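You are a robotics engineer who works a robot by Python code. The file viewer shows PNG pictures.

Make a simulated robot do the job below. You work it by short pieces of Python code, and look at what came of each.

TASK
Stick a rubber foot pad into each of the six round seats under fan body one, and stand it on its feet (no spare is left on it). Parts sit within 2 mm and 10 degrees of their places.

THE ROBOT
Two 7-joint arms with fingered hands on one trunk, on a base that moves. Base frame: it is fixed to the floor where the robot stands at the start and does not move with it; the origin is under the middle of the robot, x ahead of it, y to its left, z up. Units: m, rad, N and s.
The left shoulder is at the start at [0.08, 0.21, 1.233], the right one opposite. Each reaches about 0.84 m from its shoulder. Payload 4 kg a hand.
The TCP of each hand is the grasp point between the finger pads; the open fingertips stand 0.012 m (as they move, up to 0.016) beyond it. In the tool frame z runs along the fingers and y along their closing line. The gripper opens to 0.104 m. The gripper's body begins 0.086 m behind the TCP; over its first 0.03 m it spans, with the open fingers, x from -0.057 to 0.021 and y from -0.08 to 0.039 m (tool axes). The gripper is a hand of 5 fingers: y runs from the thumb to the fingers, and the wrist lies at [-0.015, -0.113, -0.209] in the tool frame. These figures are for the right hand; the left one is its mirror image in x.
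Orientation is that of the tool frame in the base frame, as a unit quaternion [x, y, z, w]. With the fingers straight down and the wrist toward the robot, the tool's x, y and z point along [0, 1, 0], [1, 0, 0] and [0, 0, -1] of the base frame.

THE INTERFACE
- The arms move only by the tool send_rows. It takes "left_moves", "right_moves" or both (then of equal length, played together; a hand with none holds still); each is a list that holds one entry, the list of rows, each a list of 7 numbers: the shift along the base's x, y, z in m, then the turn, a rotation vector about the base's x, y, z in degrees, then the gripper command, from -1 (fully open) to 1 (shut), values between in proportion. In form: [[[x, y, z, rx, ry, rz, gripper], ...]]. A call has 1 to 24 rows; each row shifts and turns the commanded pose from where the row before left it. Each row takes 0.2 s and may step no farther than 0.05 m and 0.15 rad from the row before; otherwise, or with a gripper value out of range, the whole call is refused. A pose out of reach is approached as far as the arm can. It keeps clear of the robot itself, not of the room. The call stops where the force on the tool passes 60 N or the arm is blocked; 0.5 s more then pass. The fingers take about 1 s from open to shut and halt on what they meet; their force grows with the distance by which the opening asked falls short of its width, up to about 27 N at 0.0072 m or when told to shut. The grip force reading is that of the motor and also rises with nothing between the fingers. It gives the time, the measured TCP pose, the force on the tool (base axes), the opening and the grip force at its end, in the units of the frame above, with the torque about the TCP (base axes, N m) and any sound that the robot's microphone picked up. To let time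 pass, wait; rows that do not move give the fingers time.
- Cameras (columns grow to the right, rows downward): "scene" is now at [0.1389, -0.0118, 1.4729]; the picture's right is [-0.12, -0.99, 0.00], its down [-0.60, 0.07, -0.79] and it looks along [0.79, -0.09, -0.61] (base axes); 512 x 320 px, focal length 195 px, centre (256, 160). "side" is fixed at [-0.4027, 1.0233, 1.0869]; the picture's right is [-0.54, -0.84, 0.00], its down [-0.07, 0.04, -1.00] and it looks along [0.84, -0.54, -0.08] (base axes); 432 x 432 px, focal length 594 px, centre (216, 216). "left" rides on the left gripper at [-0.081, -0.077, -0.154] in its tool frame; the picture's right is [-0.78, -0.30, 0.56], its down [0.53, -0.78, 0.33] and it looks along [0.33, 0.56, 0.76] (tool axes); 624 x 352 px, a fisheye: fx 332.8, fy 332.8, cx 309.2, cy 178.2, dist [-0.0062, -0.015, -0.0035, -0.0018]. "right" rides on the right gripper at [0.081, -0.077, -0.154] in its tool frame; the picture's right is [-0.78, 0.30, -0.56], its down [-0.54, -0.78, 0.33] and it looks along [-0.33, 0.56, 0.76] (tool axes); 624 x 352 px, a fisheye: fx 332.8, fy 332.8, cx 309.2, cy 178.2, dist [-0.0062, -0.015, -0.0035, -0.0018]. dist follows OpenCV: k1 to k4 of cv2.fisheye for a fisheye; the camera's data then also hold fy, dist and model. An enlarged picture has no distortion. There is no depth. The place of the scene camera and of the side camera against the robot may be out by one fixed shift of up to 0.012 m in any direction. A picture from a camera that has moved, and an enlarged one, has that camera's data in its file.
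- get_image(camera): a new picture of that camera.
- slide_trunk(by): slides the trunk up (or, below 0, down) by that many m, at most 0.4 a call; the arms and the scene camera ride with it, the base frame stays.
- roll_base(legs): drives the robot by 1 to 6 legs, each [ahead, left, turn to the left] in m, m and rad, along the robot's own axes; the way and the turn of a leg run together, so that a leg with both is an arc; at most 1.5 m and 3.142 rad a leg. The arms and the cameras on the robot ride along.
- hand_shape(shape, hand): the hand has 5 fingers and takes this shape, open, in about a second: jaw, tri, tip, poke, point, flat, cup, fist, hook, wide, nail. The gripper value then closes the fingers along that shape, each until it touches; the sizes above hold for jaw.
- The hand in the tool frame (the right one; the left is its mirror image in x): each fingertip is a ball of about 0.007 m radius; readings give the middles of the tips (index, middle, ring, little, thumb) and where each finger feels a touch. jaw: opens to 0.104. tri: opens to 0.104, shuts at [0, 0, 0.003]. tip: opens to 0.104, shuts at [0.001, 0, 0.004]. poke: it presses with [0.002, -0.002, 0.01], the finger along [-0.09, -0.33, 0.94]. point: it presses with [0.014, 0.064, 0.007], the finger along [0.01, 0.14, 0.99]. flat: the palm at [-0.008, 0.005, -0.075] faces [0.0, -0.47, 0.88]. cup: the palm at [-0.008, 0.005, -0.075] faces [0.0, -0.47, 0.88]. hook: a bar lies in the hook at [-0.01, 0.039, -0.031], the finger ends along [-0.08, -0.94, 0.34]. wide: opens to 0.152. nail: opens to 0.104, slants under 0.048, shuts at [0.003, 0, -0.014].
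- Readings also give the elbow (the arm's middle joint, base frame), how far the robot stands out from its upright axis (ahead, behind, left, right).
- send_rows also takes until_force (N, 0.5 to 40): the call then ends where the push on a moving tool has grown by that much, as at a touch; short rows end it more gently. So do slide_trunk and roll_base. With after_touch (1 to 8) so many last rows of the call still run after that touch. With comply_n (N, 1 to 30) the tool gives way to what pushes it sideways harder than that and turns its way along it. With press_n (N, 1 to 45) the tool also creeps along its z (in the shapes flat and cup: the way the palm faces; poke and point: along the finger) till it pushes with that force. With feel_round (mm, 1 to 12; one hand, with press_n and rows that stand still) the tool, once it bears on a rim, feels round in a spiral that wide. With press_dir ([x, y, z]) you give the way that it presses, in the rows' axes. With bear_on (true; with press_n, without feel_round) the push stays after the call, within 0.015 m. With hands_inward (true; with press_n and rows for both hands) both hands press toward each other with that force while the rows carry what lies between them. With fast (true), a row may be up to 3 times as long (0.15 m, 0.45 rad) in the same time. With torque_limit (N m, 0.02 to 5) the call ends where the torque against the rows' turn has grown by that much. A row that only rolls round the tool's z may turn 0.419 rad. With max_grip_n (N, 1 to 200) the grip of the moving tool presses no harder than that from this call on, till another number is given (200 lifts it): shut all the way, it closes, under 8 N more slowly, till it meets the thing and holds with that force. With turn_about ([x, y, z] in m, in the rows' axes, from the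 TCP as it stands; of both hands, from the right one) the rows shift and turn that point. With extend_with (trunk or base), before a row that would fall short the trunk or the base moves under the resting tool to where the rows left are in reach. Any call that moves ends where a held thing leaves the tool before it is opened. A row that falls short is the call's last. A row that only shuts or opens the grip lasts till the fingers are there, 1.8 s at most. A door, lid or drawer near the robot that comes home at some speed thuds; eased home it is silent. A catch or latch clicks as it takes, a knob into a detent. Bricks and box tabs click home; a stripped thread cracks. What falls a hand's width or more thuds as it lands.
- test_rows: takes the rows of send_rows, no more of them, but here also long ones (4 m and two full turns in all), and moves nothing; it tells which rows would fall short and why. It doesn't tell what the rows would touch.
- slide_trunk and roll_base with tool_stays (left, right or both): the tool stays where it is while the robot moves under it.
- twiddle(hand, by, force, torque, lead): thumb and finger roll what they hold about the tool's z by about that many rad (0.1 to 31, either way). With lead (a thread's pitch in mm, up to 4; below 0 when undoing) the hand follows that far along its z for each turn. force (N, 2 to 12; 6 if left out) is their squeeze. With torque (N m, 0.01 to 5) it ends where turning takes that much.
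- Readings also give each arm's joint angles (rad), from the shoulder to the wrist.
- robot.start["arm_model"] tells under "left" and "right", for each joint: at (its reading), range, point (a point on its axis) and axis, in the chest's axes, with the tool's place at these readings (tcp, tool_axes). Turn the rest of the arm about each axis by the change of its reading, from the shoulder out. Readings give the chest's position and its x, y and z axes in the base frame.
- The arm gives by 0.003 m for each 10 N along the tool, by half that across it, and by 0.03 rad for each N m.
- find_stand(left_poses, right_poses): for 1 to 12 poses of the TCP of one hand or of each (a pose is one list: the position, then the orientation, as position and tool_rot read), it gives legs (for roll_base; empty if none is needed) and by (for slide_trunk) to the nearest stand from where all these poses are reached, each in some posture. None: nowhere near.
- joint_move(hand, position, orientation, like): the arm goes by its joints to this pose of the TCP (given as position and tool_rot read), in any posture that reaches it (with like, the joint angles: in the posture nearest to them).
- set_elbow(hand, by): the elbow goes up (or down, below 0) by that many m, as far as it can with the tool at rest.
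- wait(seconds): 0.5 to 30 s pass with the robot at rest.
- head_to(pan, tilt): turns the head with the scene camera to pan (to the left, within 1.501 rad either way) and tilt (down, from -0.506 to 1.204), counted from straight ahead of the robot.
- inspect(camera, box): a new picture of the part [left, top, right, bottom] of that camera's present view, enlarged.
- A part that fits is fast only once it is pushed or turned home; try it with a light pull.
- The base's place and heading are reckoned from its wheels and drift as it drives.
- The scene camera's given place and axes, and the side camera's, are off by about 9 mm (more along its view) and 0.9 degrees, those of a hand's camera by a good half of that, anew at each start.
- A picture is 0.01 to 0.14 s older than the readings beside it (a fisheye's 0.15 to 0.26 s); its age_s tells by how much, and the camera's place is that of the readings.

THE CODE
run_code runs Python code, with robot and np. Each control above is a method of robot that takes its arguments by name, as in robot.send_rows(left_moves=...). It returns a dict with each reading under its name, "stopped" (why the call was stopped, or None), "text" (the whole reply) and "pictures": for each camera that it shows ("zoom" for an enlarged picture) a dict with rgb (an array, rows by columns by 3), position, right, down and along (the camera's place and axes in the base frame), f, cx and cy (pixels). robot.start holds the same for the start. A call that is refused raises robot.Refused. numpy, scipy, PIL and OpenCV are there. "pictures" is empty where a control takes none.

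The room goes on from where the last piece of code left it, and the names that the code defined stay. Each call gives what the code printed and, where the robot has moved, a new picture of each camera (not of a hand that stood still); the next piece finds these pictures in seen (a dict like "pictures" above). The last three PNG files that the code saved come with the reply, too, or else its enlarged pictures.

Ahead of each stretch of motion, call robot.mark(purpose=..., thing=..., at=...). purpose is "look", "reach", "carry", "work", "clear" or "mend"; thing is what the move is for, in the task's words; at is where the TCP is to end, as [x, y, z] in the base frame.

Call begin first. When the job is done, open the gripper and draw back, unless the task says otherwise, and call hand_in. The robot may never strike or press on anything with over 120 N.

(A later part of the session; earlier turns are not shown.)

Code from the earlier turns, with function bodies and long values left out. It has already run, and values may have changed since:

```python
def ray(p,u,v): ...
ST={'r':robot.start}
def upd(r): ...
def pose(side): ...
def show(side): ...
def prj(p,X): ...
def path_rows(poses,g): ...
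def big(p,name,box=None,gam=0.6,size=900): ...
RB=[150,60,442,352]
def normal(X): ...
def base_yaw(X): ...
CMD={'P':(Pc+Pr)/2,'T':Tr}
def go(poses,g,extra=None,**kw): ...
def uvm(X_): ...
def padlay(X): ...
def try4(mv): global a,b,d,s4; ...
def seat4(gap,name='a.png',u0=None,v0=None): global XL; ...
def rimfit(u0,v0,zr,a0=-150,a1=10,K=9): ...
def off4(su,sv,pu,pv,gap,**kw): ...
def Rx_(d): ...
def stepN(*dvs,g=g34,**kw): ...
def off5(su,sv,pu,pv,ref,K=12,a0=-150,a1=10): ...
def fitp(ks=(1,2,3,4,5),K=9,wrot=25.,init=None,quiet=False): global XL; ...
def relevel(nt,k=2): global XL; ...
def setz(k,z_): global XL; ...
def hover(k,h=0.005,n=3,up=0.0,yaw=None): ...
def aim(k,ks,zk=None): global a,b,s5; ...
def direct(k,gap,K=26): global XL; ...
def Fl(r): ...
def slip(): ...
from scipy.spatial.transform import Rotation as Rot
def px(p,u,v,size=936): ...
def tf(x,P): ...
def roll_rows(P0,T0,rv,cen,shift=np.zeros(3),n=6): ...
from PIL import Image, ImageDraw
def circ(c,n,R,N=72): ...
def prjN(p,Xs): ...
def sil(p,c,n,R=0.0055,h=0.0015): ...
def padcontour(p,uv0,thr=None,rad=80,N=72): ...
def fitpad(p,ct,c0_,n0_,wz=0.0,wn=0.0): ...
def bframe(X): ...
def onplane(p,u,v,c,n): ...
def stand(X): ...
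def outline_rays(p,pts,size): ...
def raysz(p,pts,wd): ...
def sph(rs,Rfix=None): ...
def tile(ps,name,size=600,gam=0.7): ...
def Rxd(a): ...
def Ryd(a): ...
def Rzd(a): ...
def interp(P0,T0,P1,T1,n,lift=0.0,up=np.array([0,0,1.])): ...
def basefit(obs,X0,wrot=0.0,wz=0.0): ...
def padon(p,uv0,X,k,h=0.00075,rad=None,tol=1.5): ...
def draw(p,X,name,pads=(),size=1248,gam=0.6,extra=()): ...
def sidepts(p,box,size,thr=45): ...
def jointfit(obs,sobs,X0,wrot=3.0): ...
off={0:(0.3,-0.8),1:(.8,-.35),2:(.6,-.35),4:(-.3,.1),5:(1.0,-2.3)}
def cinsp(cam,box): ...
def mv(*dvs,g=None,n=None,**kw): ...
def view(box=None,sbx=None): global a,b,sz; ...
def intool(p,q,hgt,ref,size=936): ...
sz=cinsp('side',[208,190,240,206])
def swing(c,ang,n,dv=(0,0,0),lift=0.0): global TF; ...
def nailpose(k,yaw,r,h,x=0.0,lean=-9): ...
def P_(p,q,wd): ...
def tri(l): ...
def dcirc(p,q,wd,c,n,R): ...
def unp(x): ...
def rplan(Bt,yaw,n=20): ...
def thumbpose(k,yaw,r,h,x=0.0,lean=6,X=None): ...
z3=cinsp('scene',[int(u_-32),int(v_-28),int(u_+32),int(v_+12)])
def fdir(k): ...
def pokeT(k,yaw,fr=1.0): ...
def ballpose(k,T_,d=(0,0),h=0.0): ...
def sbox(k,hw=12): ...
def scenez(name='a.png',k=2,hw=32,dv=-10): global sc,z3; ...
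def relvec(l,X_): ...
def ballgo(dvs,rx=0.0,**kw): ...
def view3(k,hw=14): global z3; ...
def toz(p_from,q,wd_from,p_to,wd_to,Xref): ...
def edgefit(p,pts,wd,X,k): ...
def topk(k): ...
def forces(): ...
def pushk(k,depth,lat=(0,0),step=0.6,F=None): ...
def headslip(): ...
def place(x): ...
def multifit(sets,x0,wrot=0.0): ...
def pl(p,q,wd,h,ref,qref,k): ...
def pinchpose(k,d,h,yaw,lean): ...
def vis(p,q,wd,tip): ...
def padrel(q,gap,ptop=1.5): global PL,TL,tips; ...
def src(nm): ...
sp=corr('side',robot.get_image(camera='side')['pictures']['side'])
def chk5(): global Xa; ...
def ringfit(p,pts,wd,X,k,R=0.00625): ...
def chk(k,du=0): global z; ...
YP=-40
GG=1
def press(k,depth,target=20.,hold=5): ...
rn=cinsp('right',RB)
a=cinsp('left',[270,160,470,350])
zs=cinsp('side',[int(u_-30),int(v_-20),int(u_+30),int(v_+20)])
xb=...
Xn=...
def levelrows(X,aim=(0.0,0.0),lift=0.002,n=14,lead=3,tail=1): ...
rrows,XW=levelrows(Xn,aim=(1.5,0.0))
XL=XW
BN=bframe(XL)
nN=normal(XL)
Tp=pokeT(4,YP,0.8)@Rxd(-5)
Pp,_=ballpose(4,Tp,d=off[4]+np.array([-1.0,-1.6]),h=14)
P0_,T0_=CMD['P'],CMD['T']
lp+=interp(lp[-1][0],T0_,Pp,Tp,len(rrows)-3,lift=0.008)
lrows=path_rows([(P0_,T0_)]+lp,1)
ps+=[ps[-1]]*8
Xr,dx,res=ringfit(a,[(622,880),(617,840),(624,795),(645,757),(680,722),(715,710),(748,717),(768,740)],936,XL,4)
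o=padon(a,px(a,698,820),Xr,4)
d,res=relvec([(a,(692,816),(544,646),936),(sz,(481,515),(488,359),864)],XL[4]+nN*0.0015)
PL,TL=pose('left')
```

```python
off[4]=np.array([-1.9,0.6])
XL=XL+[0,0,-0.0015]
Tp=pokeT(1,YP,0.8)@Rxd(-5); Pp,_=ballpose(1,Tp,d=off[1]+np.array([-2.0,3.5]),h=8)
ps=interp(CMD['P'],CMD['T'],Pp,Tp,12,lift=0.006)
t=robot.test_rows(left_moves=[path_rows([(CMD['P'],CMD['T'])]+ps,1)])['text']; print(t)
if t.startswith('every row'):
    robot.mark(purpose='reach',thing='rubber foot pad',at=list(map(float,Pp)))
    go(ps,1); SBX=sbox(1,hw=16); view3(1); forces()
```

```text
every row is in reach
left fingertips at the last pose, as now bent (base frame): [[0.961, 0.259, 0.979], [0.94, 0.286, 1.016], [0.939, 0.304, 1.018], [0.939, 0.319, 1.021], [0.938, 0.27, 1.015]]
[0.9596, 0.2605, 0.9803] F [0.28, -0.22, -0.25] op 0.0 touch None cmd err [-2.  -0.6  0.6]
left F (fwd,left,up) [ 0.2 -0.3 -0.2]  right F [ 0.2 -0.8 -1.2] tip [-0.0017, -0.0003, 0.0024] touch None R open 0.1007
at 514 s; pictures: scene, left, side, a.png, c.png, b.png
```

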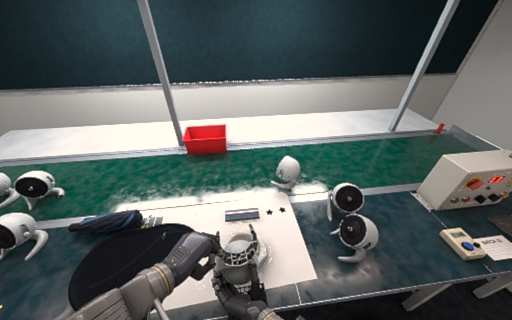

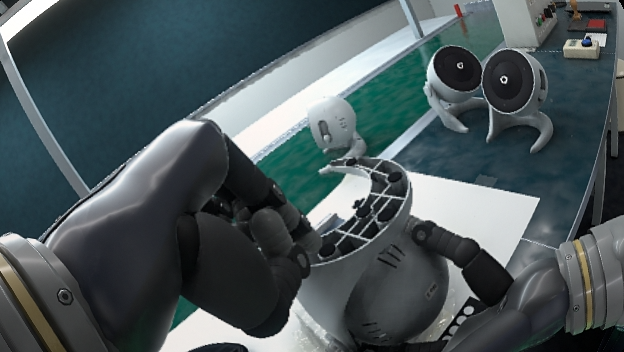

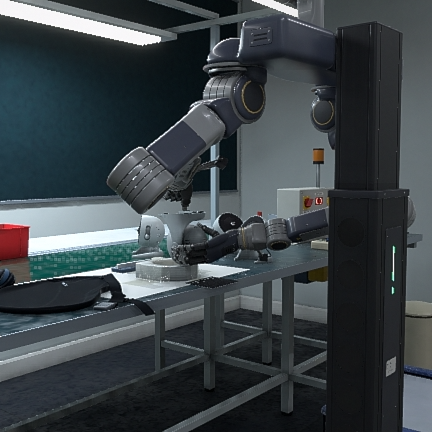

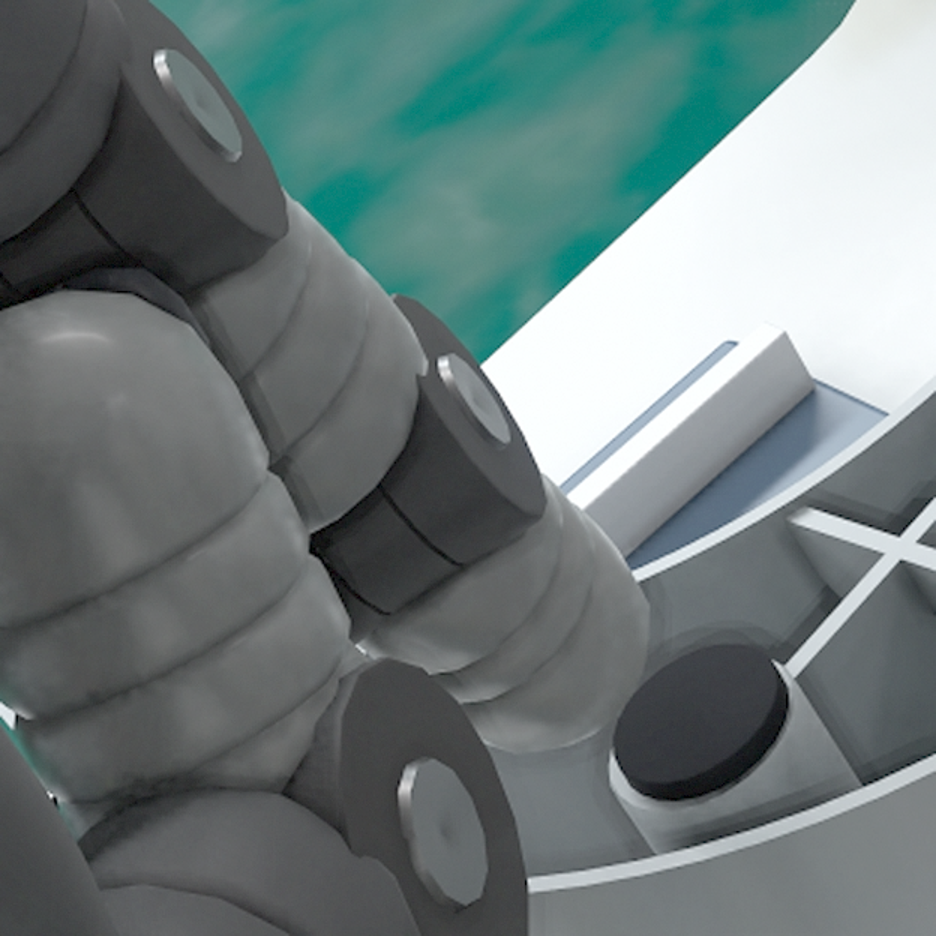

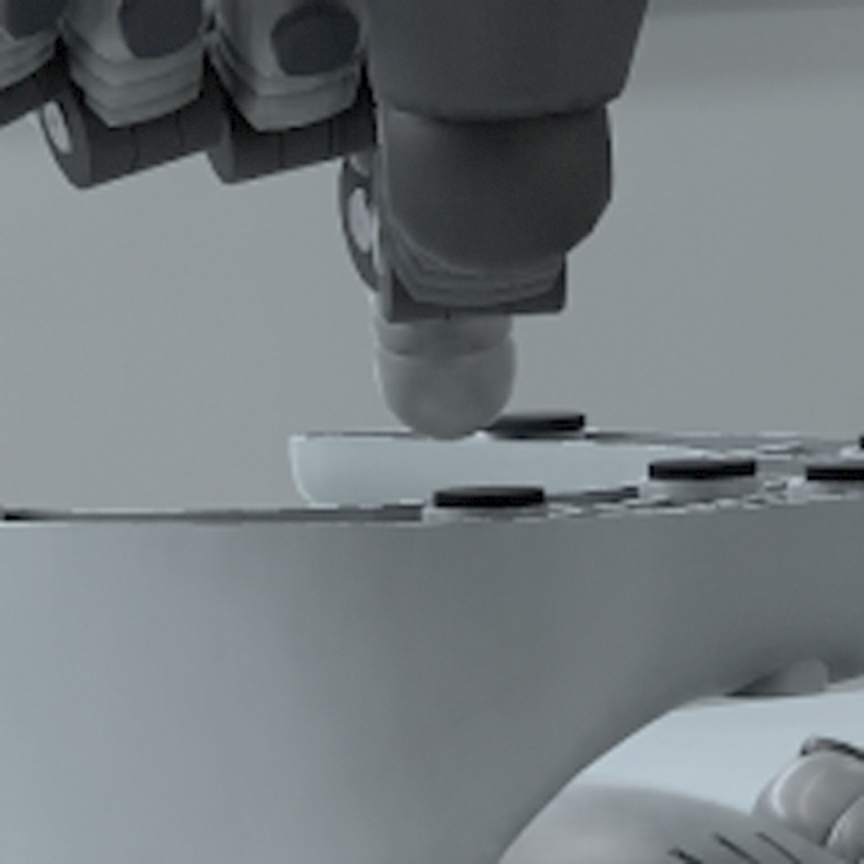

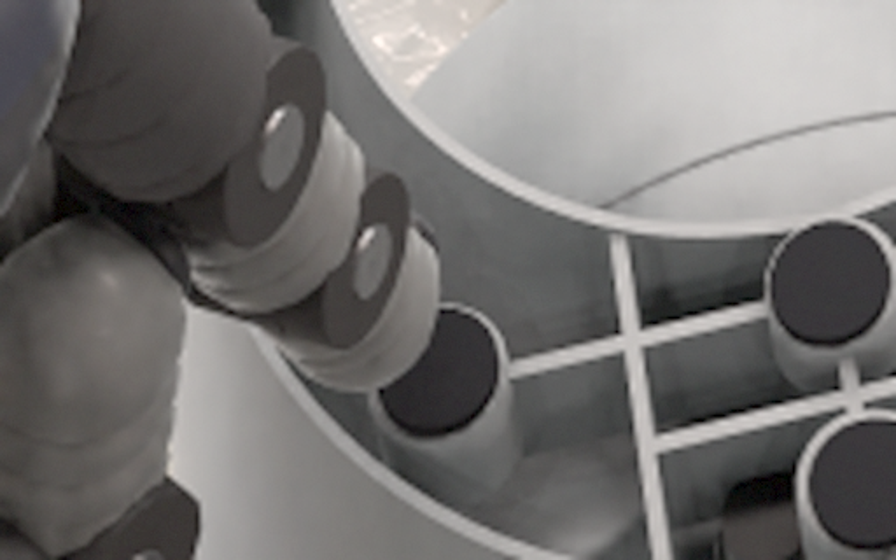

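```python
Xr,dx,res=ringfit(a,[(611,765),(615,790),(640,812),(675,817),(720,803),(765,765),(790,720),(792,685)],936,XL,1); print(dx,res)
o=padon(a,px(a,700,720),Xr,1); print('pad1',o[:3])
d,res=relvec([(a,(695,715),(544,646),936),(sz,(489,491),(446,369),864),(z3,(439,372),(366,297),896)],XL[1]+nN*0.0015); print(np.round(d@BN,2),res)
d,res=relvec([(a,(695,715),(544,646),936),(sz,(489,491),(446,369),864)],XL[1]+nN*0.0015); print(np.round(d@BN,2),res)
PL,TL=pose('left');print('finger dir (fwd,left,up)',np.round(TL@np.array([0.09,-0.33,0.94])@BN,2))
```

```text
[-1.41 -0.97] [-0.13 -0.16 -0.1   0.11  0.18 -0.15 -0.25 -0.  ]
pad1 (array([ 0.15, -0.53]), 61, np.float64(0.15))
[ 1.18  5.14 11.73] [-0.64 -0.95 -0.26  0.56  0.14  0.75]
[-0.28  5.92 12.  ] [-0.49 -0.18  0.42  0.36]
finger dir (fwd,left,up) [ 0.1  -0.22 -0.97]
at 514 s; pictures: none, as the robot has not moved
```

```python
ballgo([(-0.7,-0.8,0.8),(-0.9,-1.0,1.3),(-0.6,-0.7,1.0),(-0.2,-0.2,0.5),(0,0,0)])
view3(1); forces()
```

```text
[0.9588, 0.2591, 0.9779] F [0.17, -0.25, -0.03] op 0.0 touch None cmd err [-0.8  1.2 -0.5]
left F (fwd,left,up) [ 0.1 -0.3 -0. ]  right F [ 0.  -0.1 -1.5] tip [-0.0017, -0.0003, 0.0024] touch None R open 0.1005
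at 516 s; pictures: scene, left, side, a.png, c.png, b.png
```

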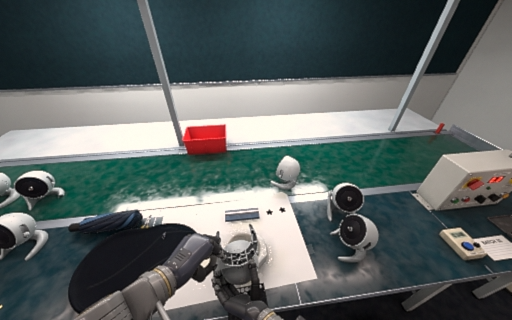

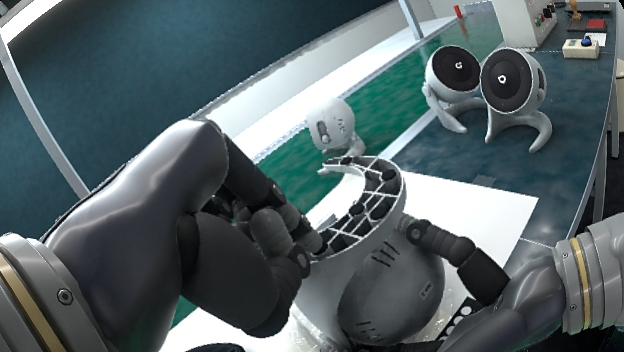

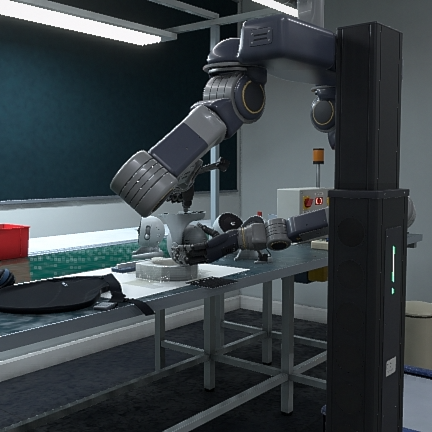

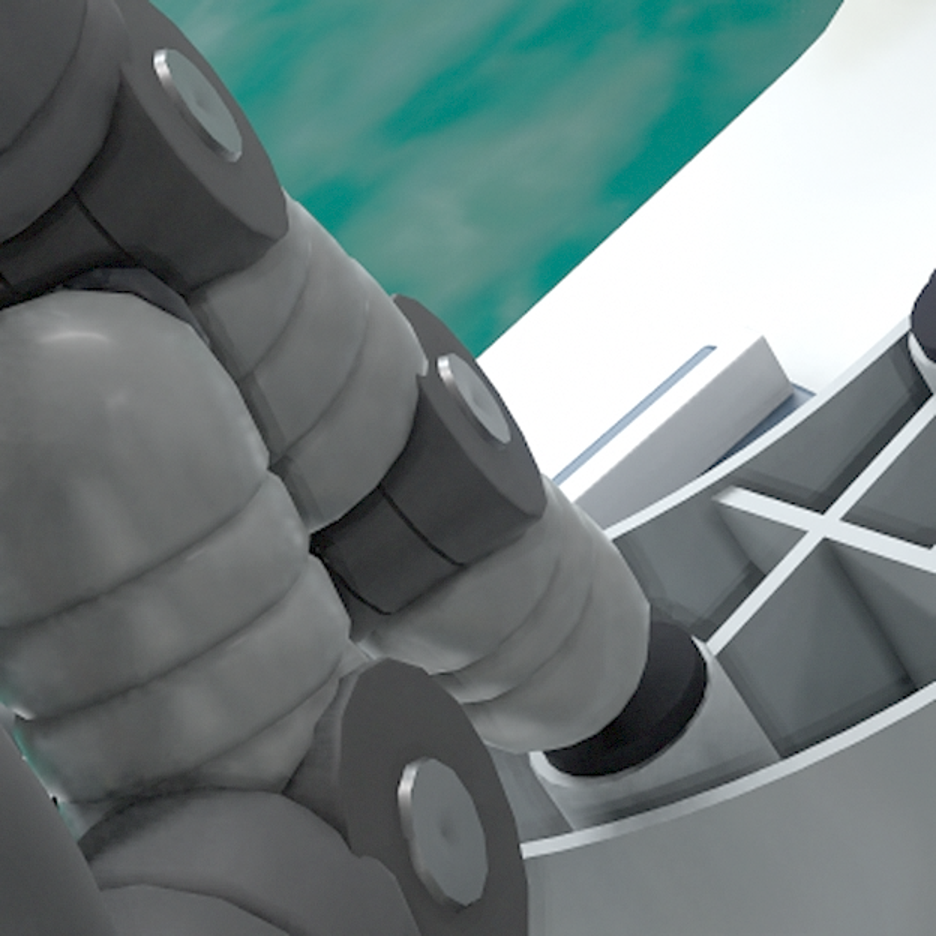

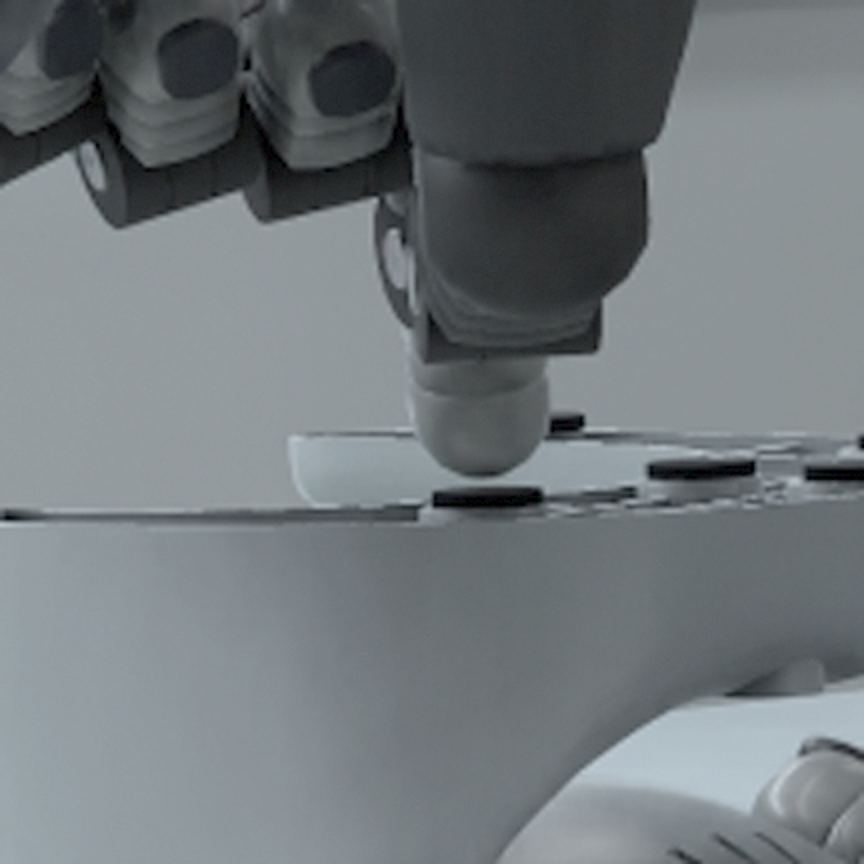

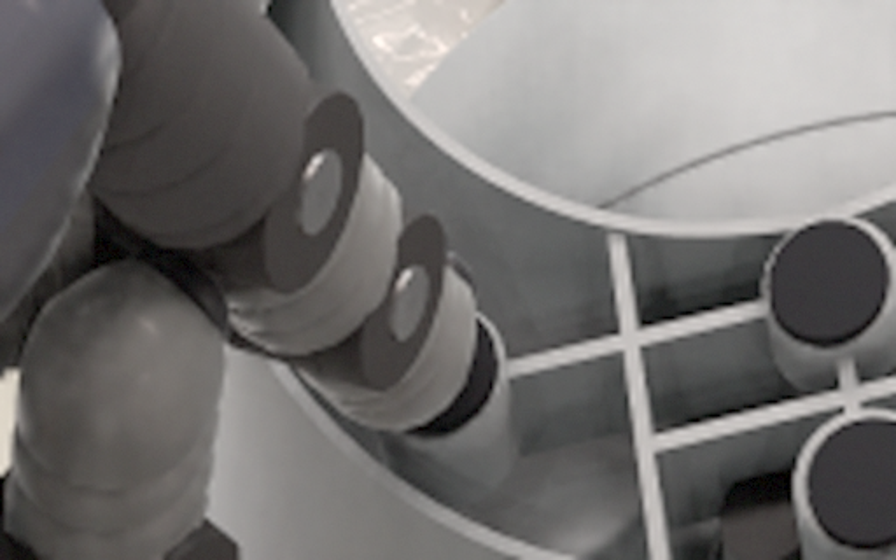

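```python
def rd(tag):
    r=ST['r']; fl=np.array(r.get('left_mean force',r['left_wrist_force'])); fr=np.array(r.get('right_mean force',r['right_wrist_force']))
    LOG.append(r); PL,TL=pose('left')
    print(tag,r['clock'],'L F',np.round(fl@BN,1),'R F',np.round(fr@BN,1),'L err',np.round((PL-CMD['P'])@BN*1e3,1),'tip',r['left_fingertips'][0],'touch',(r.get('left_touch') or [None])[0],'R',r['right_position'],r['right_opening'])
LOG=[]
def quickpress(k,gap,depth,feed,back=0.1,follow=1.5):
    global zp,zq
    f=np.array([feed[0],feed[1],1.0])
    prof=np.array([0.10,0.17,0.20,0.20,0.18,0.15])
    dvs=[(0,0,gap*s) for s in (0.35,0.3,0.2,0.15)]+[f*depth*s for s in prof]+[(0,0,0)]*2
    rr_=[[0,0,0,0,0,0,1]]*4+[[0,0,-follow*1e-3*s,0,0,0,1] for s in prof]+[[0,0,0,0,0,0,1]]*2
    r=ballgo(dvs,extra=rr_,until_force=27); rd('full')
    zp=cinsp('side',SBX)
    g=np.array([feed[0],feed[1],0])/max(1e-6,np.linalg.norm(feed))*back+[0,0,1.]
    prof=np.array([0.18,0.22,0.22,0.17,0.12,0.09])
    dvs=[-g*depth*s for s in prof]+[(0,0,-1.2),(0,0,-1.6),(0,0,-1.6),(0,0,0)]
    rr_=[[0,0,follow*1e-3*s,0,0,0,1] for s in prof]+[[0,0,0,0,0,0,1]]*4
    r=ballgo(dvs,extra=rr_); rd('off')
robot.mark(purpose='work',thing='rubber foot pad',at=list(map(float,CMD['P']-[0,0,0.017])))
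z_before=sz
quickpress(1,2.6,14.5,(0.2,-0.22))
view3(1); forces(); headslip()
im=Image.new('RGB',(1728,600))
for i,p in enumerate((z_before,zp,sz)):
    im.paste(Image.fromarray((255*(p['rgb']/255.)**0.6).astype('uint8')).resize((864,864),Image.BICUBIC).crop((200,200,776,800)),(576*i,0))
im.save('c.png')
```

```text
full 518.6 L F [-5.2  3.9 17. ] R F [ 1.5 -2.7 -2.2] L err [-5.2 -1.   7.7] tip [-0.0017, -0.0003, 0.0024] touch [-0.0014, -0.0028, 0.0058] R [0.984, 0.2288, 0.8946] 0.1017
off 521.3 L F [-0.6 -0.9  0.3] R F [-0.7 -0.1 -1.8] L err [-1.3 -0.1  0.6] tip [-0.0017, -0.0003, 0.0024] touch None R [0.9837, 0.2292, 0.8973] 0.101
[0.9616, 0.2565, 0.9796] F [0.16, -0.06, 0.1] op 0.0 touch None cmd err [-1.3 -0.2 -0.5]
left F (fwd,left,up) [ 0.1 -0.1  0.1]  right F [-0.6 -0.2 -0.6] tip [-0.0017, -0.0003, 0.0024] touch None R open 0.101
head in right picture moved px [-85 -46] 0.6 (about 4.5 px a mm)
at 522 s; pictures: scene, side, a.png, b.png, c.png
```

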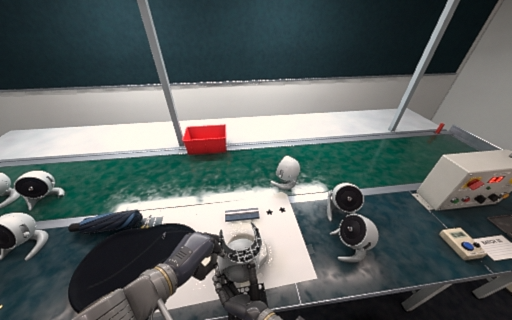

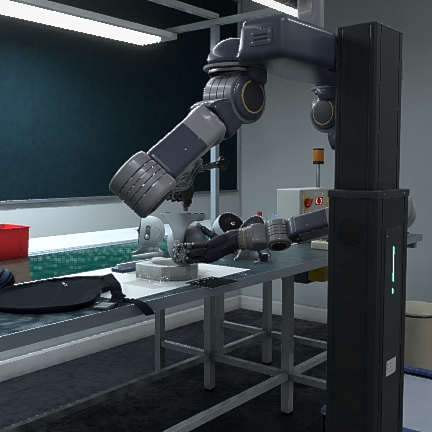

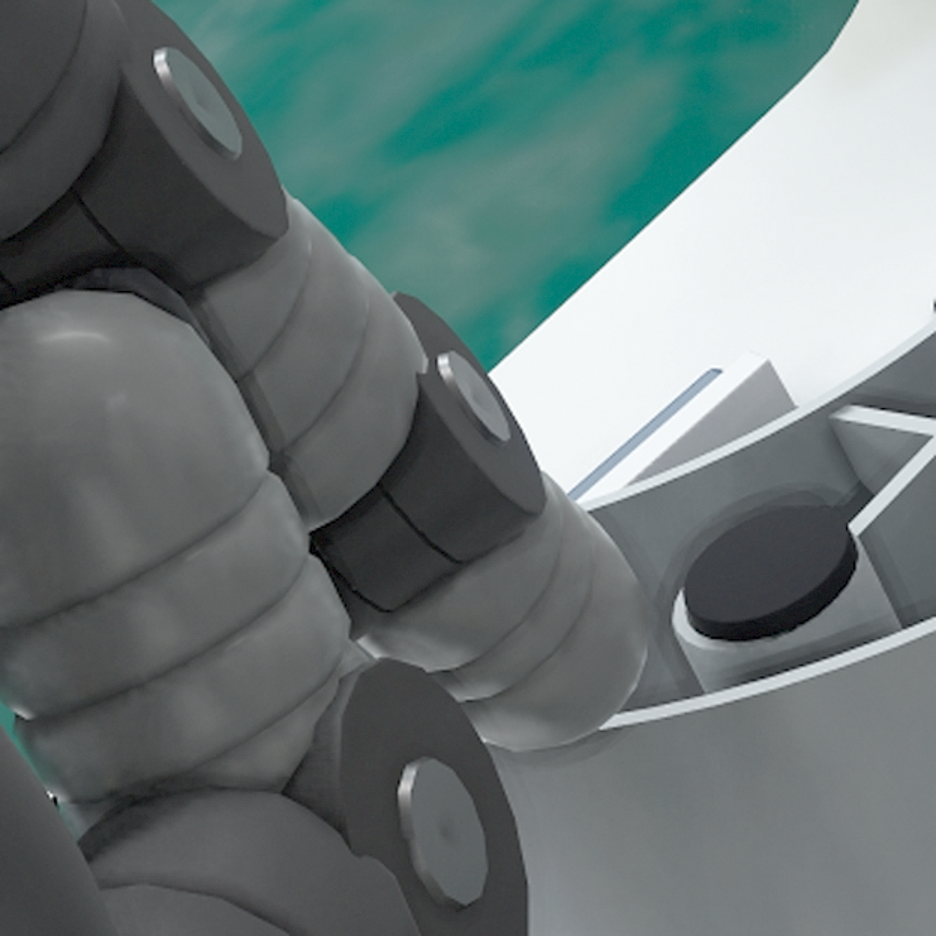

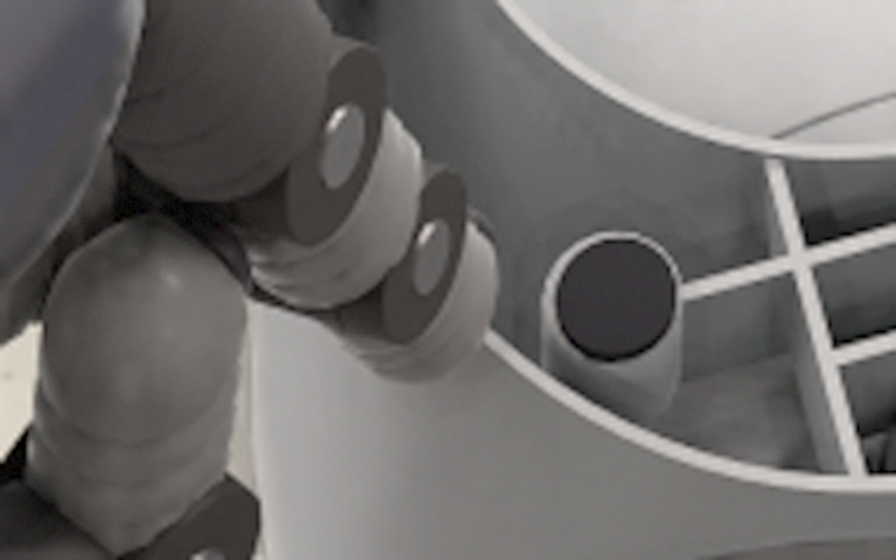

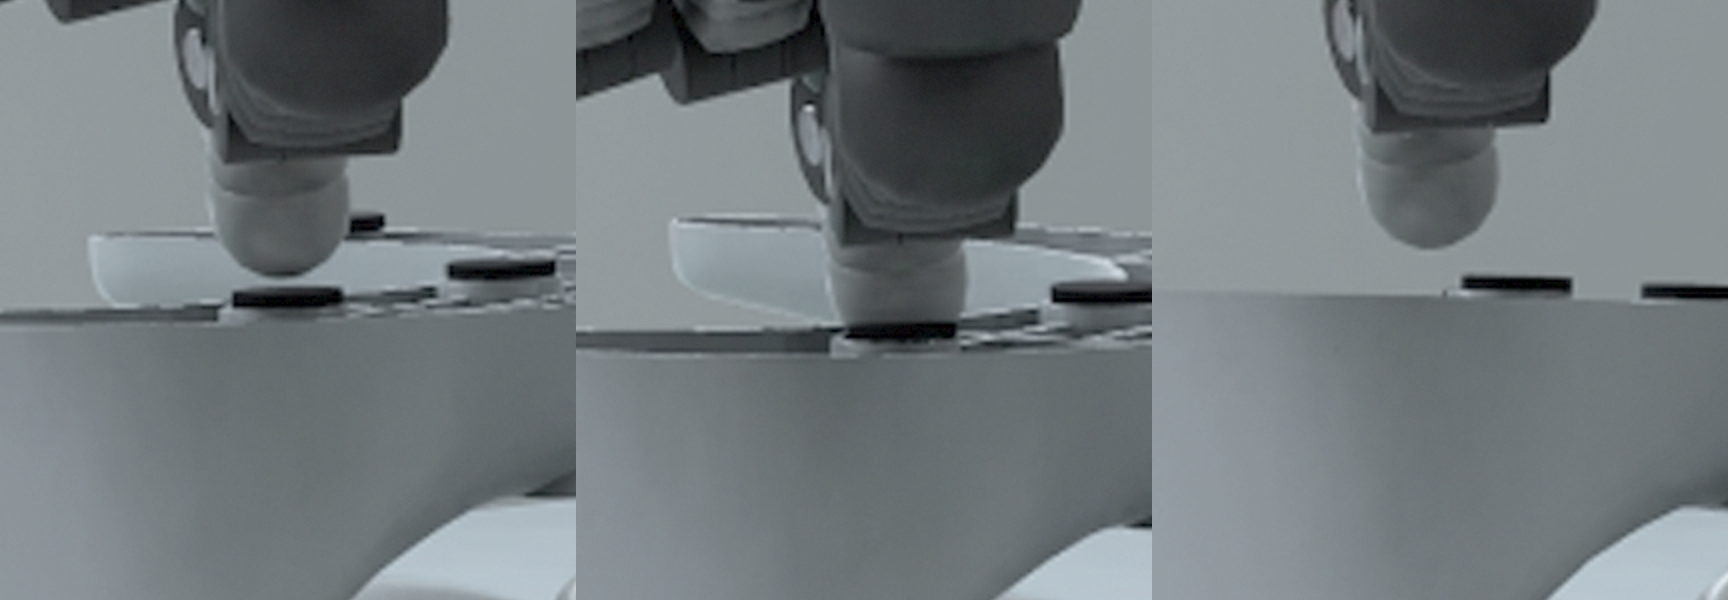

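```python
show('right')
u_,v_=prj(sp,XL[2]+BN@np.array([13,0,-88])*1e-3)
z=cinsp('side',[int(u_-45),int(v_-50),int(u_+45),int(v_+40)]); big(z,'c.png',size=1000,gam=0.7)
rn2=cinsp('right',RB)
im=Image.new('RGB',(1600,800)); 
for i,p in enumerate((rn,rn2)):
    im.paste(Image.fromarray((255*(p['rgb']/255.)**0.6).astype('uint8')).resize((800,800),Image.BICUBIC),(800*i,0))
im.save('a.png')
scenez('b.png',dv=-6,hw=34)
```

```text
right {'position': [0.9839, 0.2292, 0.8975], 'tool_rot': [-0.342, 0.463, -0.126, 0.808], 'wrist_force': [-0.4, -0.3, -1.5], 'mean force': [-0.48, -0.41, -0.61], 'ft_torque': [-0.03, 0.05, -0.02], 'opening': 0.101, 'grip_force': 26.6, 'shape': 'wide', 'fingertips': [[0.0073, 0.0651, 0.0003], [-0.0084, 0.0571, 0.0043], [-0.0302, 0.0527, -0.0003], [-0.0427, 0.0519, -0.0169], [0.0026, -0.0448, 0.005]], 'touch': [[0.0091, 0.0605, -0.0022], [-0.0087, 0.0561, 0.0028], [-0.0257, 0.0484, 0.0007], None, [0.0048, -0.0403, 0.0008]], 'joint angles': [0.133, -0.56, -0.48, 1.77, 1.876, -0.3, 1.681], 'elbow': [0.5817, -0.1159, 0.9797]}
at 522 s; pictures: c.png, a.png, b.png
```

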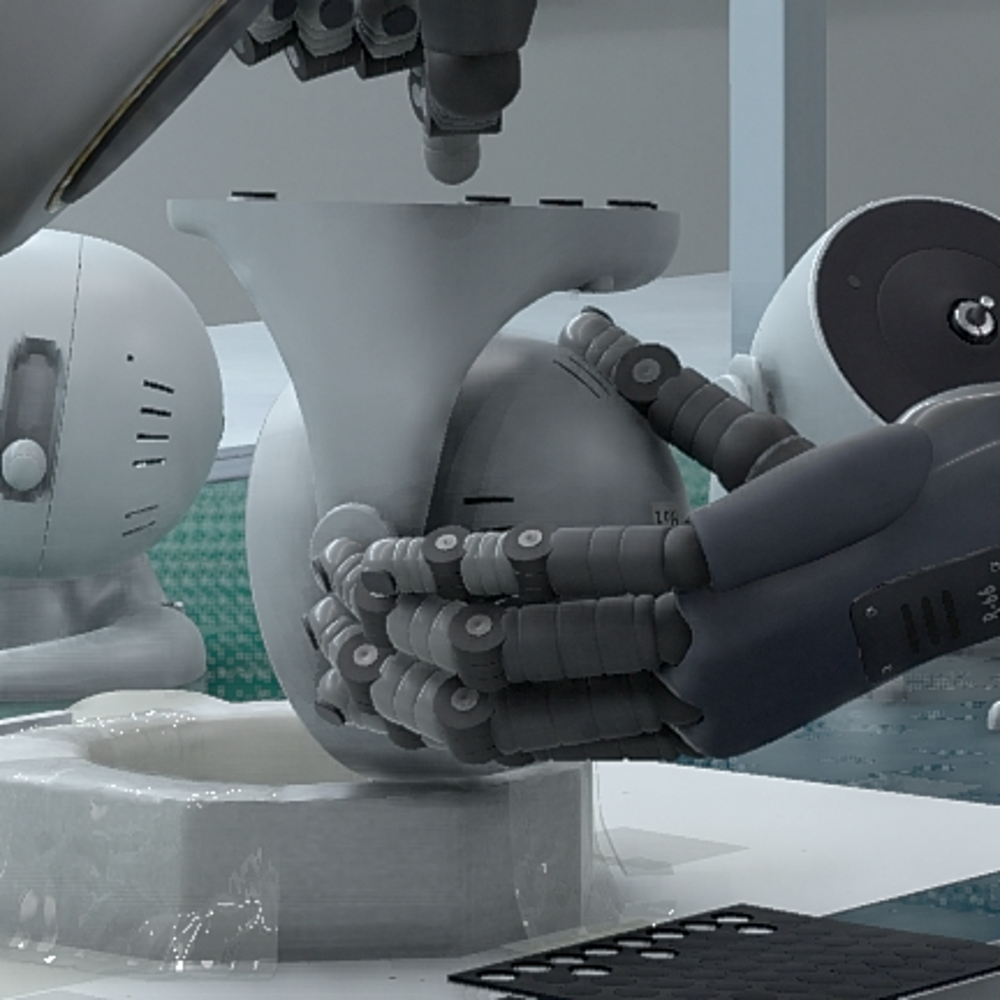

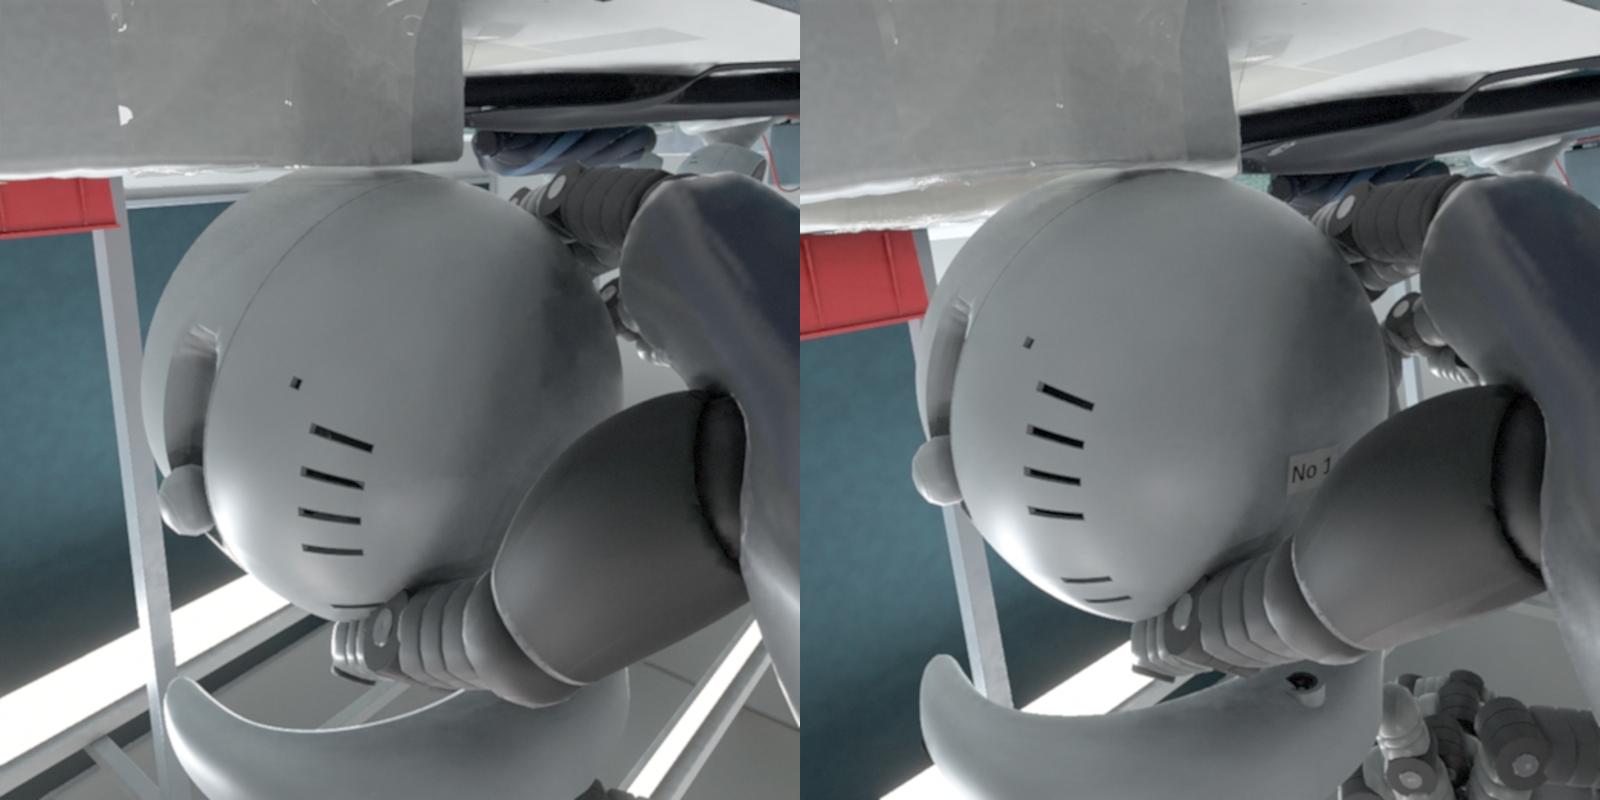

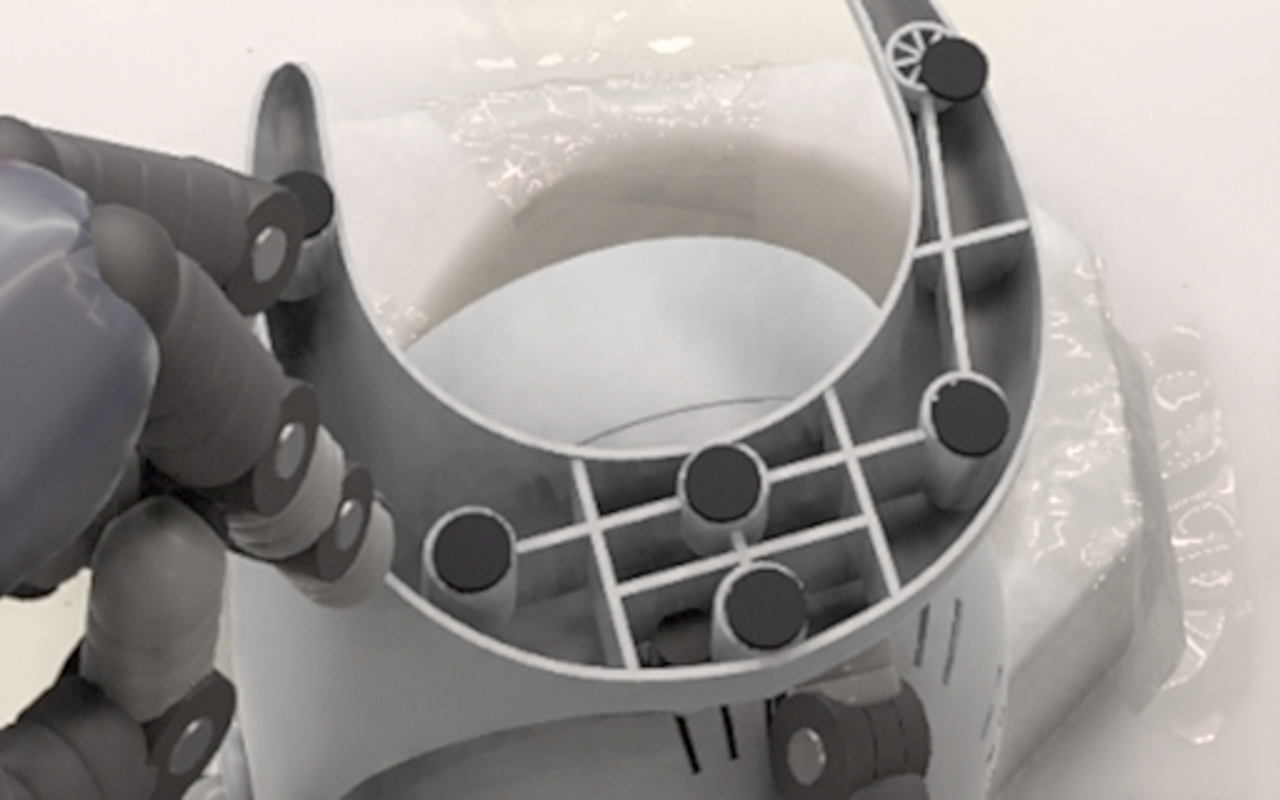

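```python
a=cinsp('left',[300,120,450,270]); big(a,'a.png',size=1200,gam=0.6)
u_,v_=prj(sp,XL[2]+BN@[0.02,0,0]); zs=cinsp('side',[int(u_-30),int(v_-20),int(u_+30),int(v_+20)]); big(zs,'c.png',size=1200,box=(0,140,432,300))
rr=cinsp('right',[150,40,450,340]); big(rr,'b.png',size=1000,gam=0.6)
```

```text
at 522 s; pictures: a.png, c.png, b.png
```

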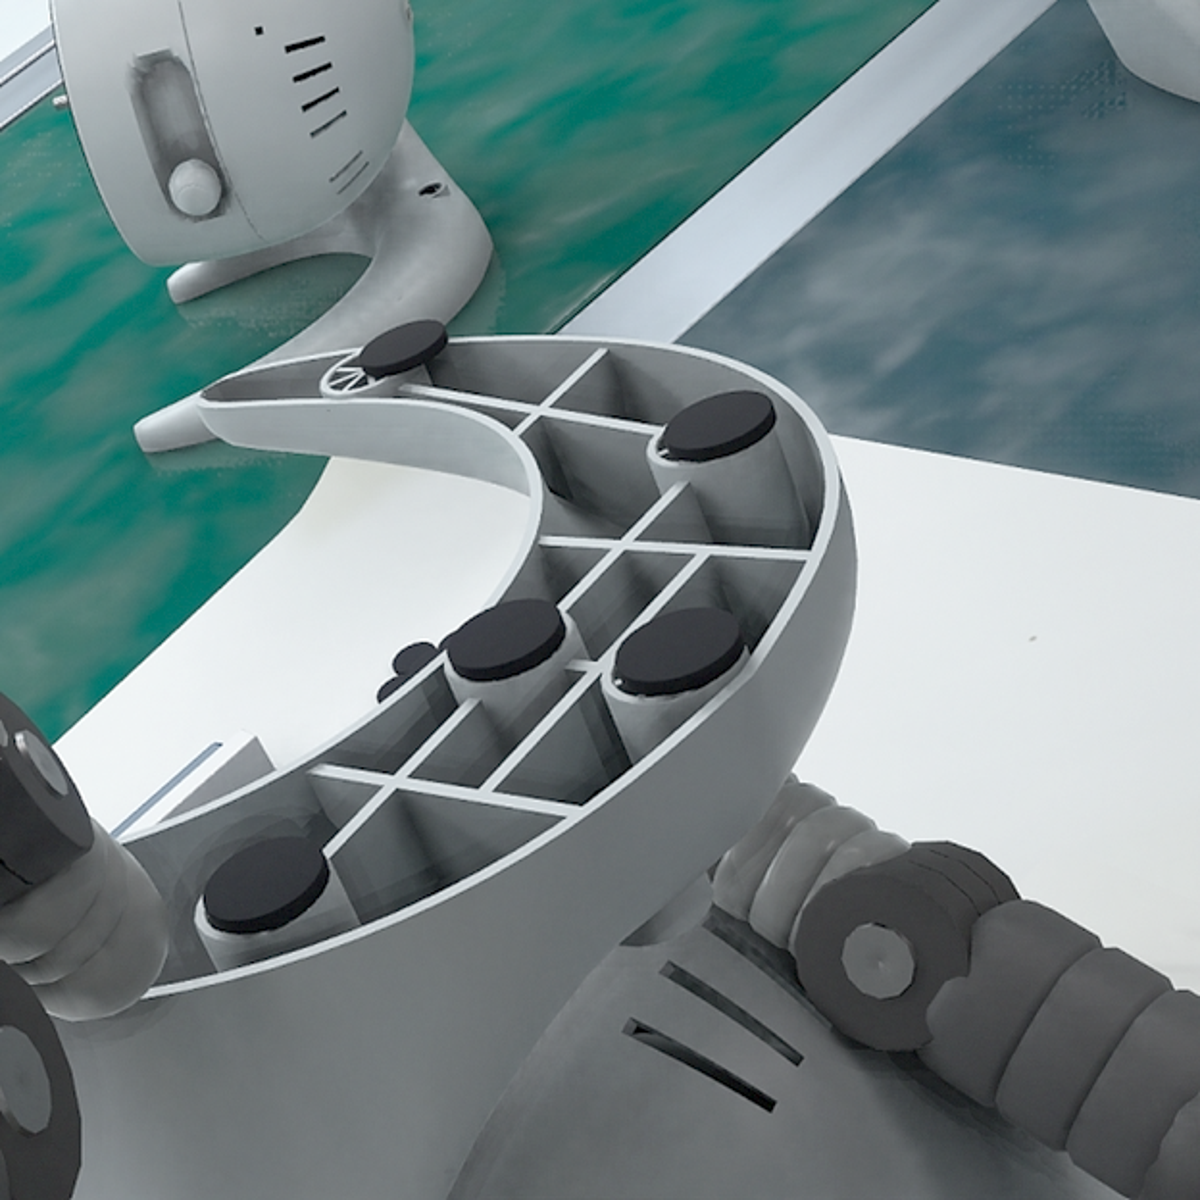

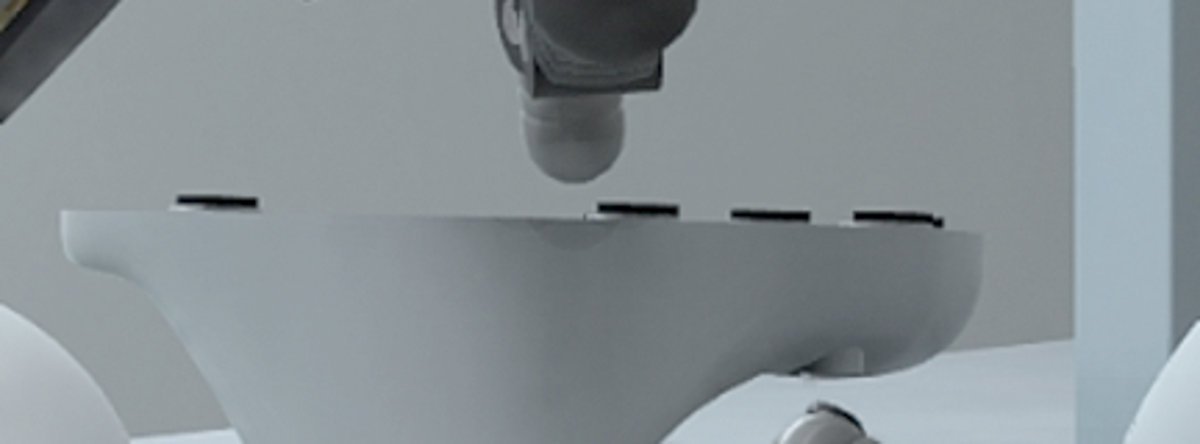

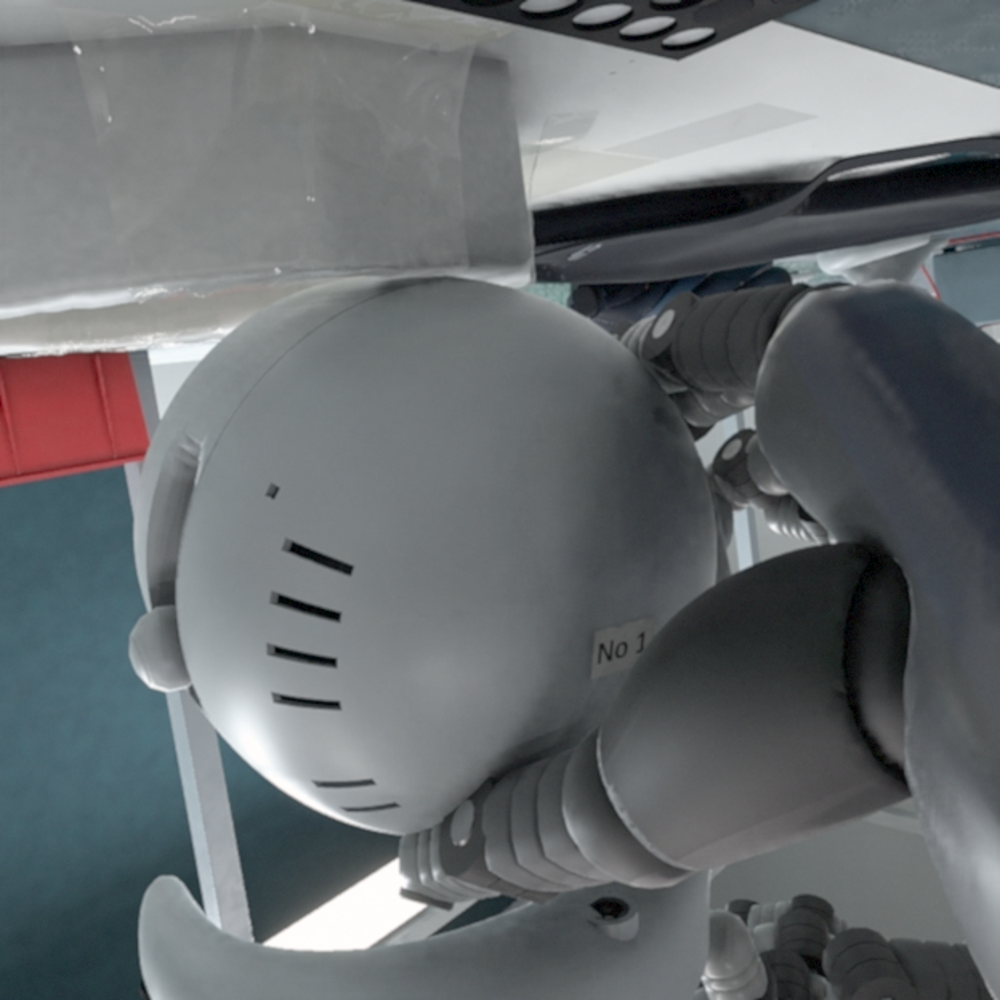

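```python
S_a={8:(539,411),7:(624,546),10:(709,551),9:(599,667),6:(397,781),11:(482,795),(2,-0.2,0.3,1.5):(505,636),(3,-0.45,-0.35,1.5):(676,646)}
S_z={5:(919,55),8:(946,245),4:(964,411),7:(850,454),10:(872,520),9:(744,557),11:(614,591),6:(594,526),(2,-0.2,0.3,1.5):(722,484),(3,-0.45,-0.35,1.5):(765,605)}
S_s={(0,0.3,-0.8,0.75):(217,202+389),(2,-0.2,0.3,0.75):(770,215+389),(3,-0.45,-0.35,0.75):(894,217+389),(1,0,-0.4,0.75):(638,210+389)}
Xn,xn=multifit([(a,1200,S_a,0.4,True),(z3,1280,S_z,0.4,True),(zs,1200,S_s,0.3,True),(a,1200,{9:(599,667)},2.0,False),(zs,1200,{(2,-0.2,0.3,0.75):(770,604)},2.0,False)],np.array([985,-98,962,27,2,6.]))
Xa,xa=multifit([(a,1200,S_a,0.4,False)],xn); Xz,xz=multifit([(z3,1280,S_z,0.4,False)],xn,wrot=0.5)
for k,q in {5:(403,347),4:(718,425),2:(505,640),3:(677,650),1:(266,885)}.items(): print(k,padon(a,px(a,*q,1200),Xa,k)[:3])
for k,q in {5:(954,68),4:(970,418),2:(722,484),3:(765,605),1:(472,552)}.items(): print(k,padon(z3,px(z3,*q,1280),Xz,k)[:3])
# head's centre from its outline in the right picture
PR,TR=pose('right')
def headfit(p,pts,wd,R=None):
    D_=np.array([ray(p,*P_(p,q,wd))[1] for q in pts]); D_/=np.linalg.norm(D_,axis=1)[:,None]
    c=np.linalg.lstsq(D_,np.ones(len(D_)),rcond=None)[0]; ca=1/np.linalg.norm(c); c*=ca
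    return c,np.sqrt(1-ca**2),np.round(np.degrees(np.arccos(D_@c)-np.arccos(ca)),2)
c,sa,res=headfit(rr,[(133,540),(150,440),(215,340),(300,293),(430,278),(540,298),(630,350),(690,430),(716,520),(390,831),(300,795),(220,725)],1000)
for R in (0.052,0.055,0.058):
    C_=np.array(rr['position'])+c*R/sa; print(R,np.round(uvm(C_),1),np.round(TR.T@(C_-PR)*1e3,1))
print(res); print(TR)
```

```text
seat3 [ 987.2 -110.4  960.6] yaw,pitch(front down +),roll(right down +) [30.1  0.9  5.6] shifts [-0.6  0.2 -4.8  3.   1.5 -0. ] rms 0.63 max 2.4
seat3 [ 986.4 -109.5  961.5] yaw,pitch(front down +),roll(right down +) [30.5  0.6  5.8] shifts [] rms 0.26 max 0.6
seat3 [ 985.8 -106.   959.2] yaw,pitch(front down +),roll(right down +) [30.1  0.9  6.4] shifts [] rms 0.57 max 1.4
5 (array([-4.07, -3.19]), 50, np.float64(0.07))
4 (array([-0.92, -0.8 ]), 67, np.float64(0.05))
2 (array([0.01, 0.22]), 68, np.float64(0.05))
3 (array([-0.02, -0.77]), 55, np.float64(0.05))
1 (array([-0.43, -0.23]), 68, np.float64(0.02))
5 (array([-4.33, -3.87]), 63, np.float64(0.02))
4 (array([-1.36, -0.22]), 69, np.float64(0.04))
2 (array([-0.21,  0.35]), 72, np.float64(-0.12))
3 (array([-0.63, -0.09]), 66, np.float64(-0.0))
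1 (array([-0.51, -0.22]), 72, np.float64(-0.14))
0.052 [1011.9 -108.4  871.9] [33.6  1.4 -7.2]
0.055 [1019.6 -101.5  873.9] [30.5  6.   1.7]
0.058 [1027.3  -94.7  875.8] [27.4 10.7 10.6]
[ 0.34  0.55  0.61 -0.03 -0.89 -0.62 -0.02  0.35  0.57  0.16 -0.36 -0.73]
[[ 0.5395 -0.1131  0.8343]
 [-0.5203  0.7343  0.436 ]
 [-0.662  -0.6693  0.3374]]
at 522 s; pictures: none, as the robot has not moved
```

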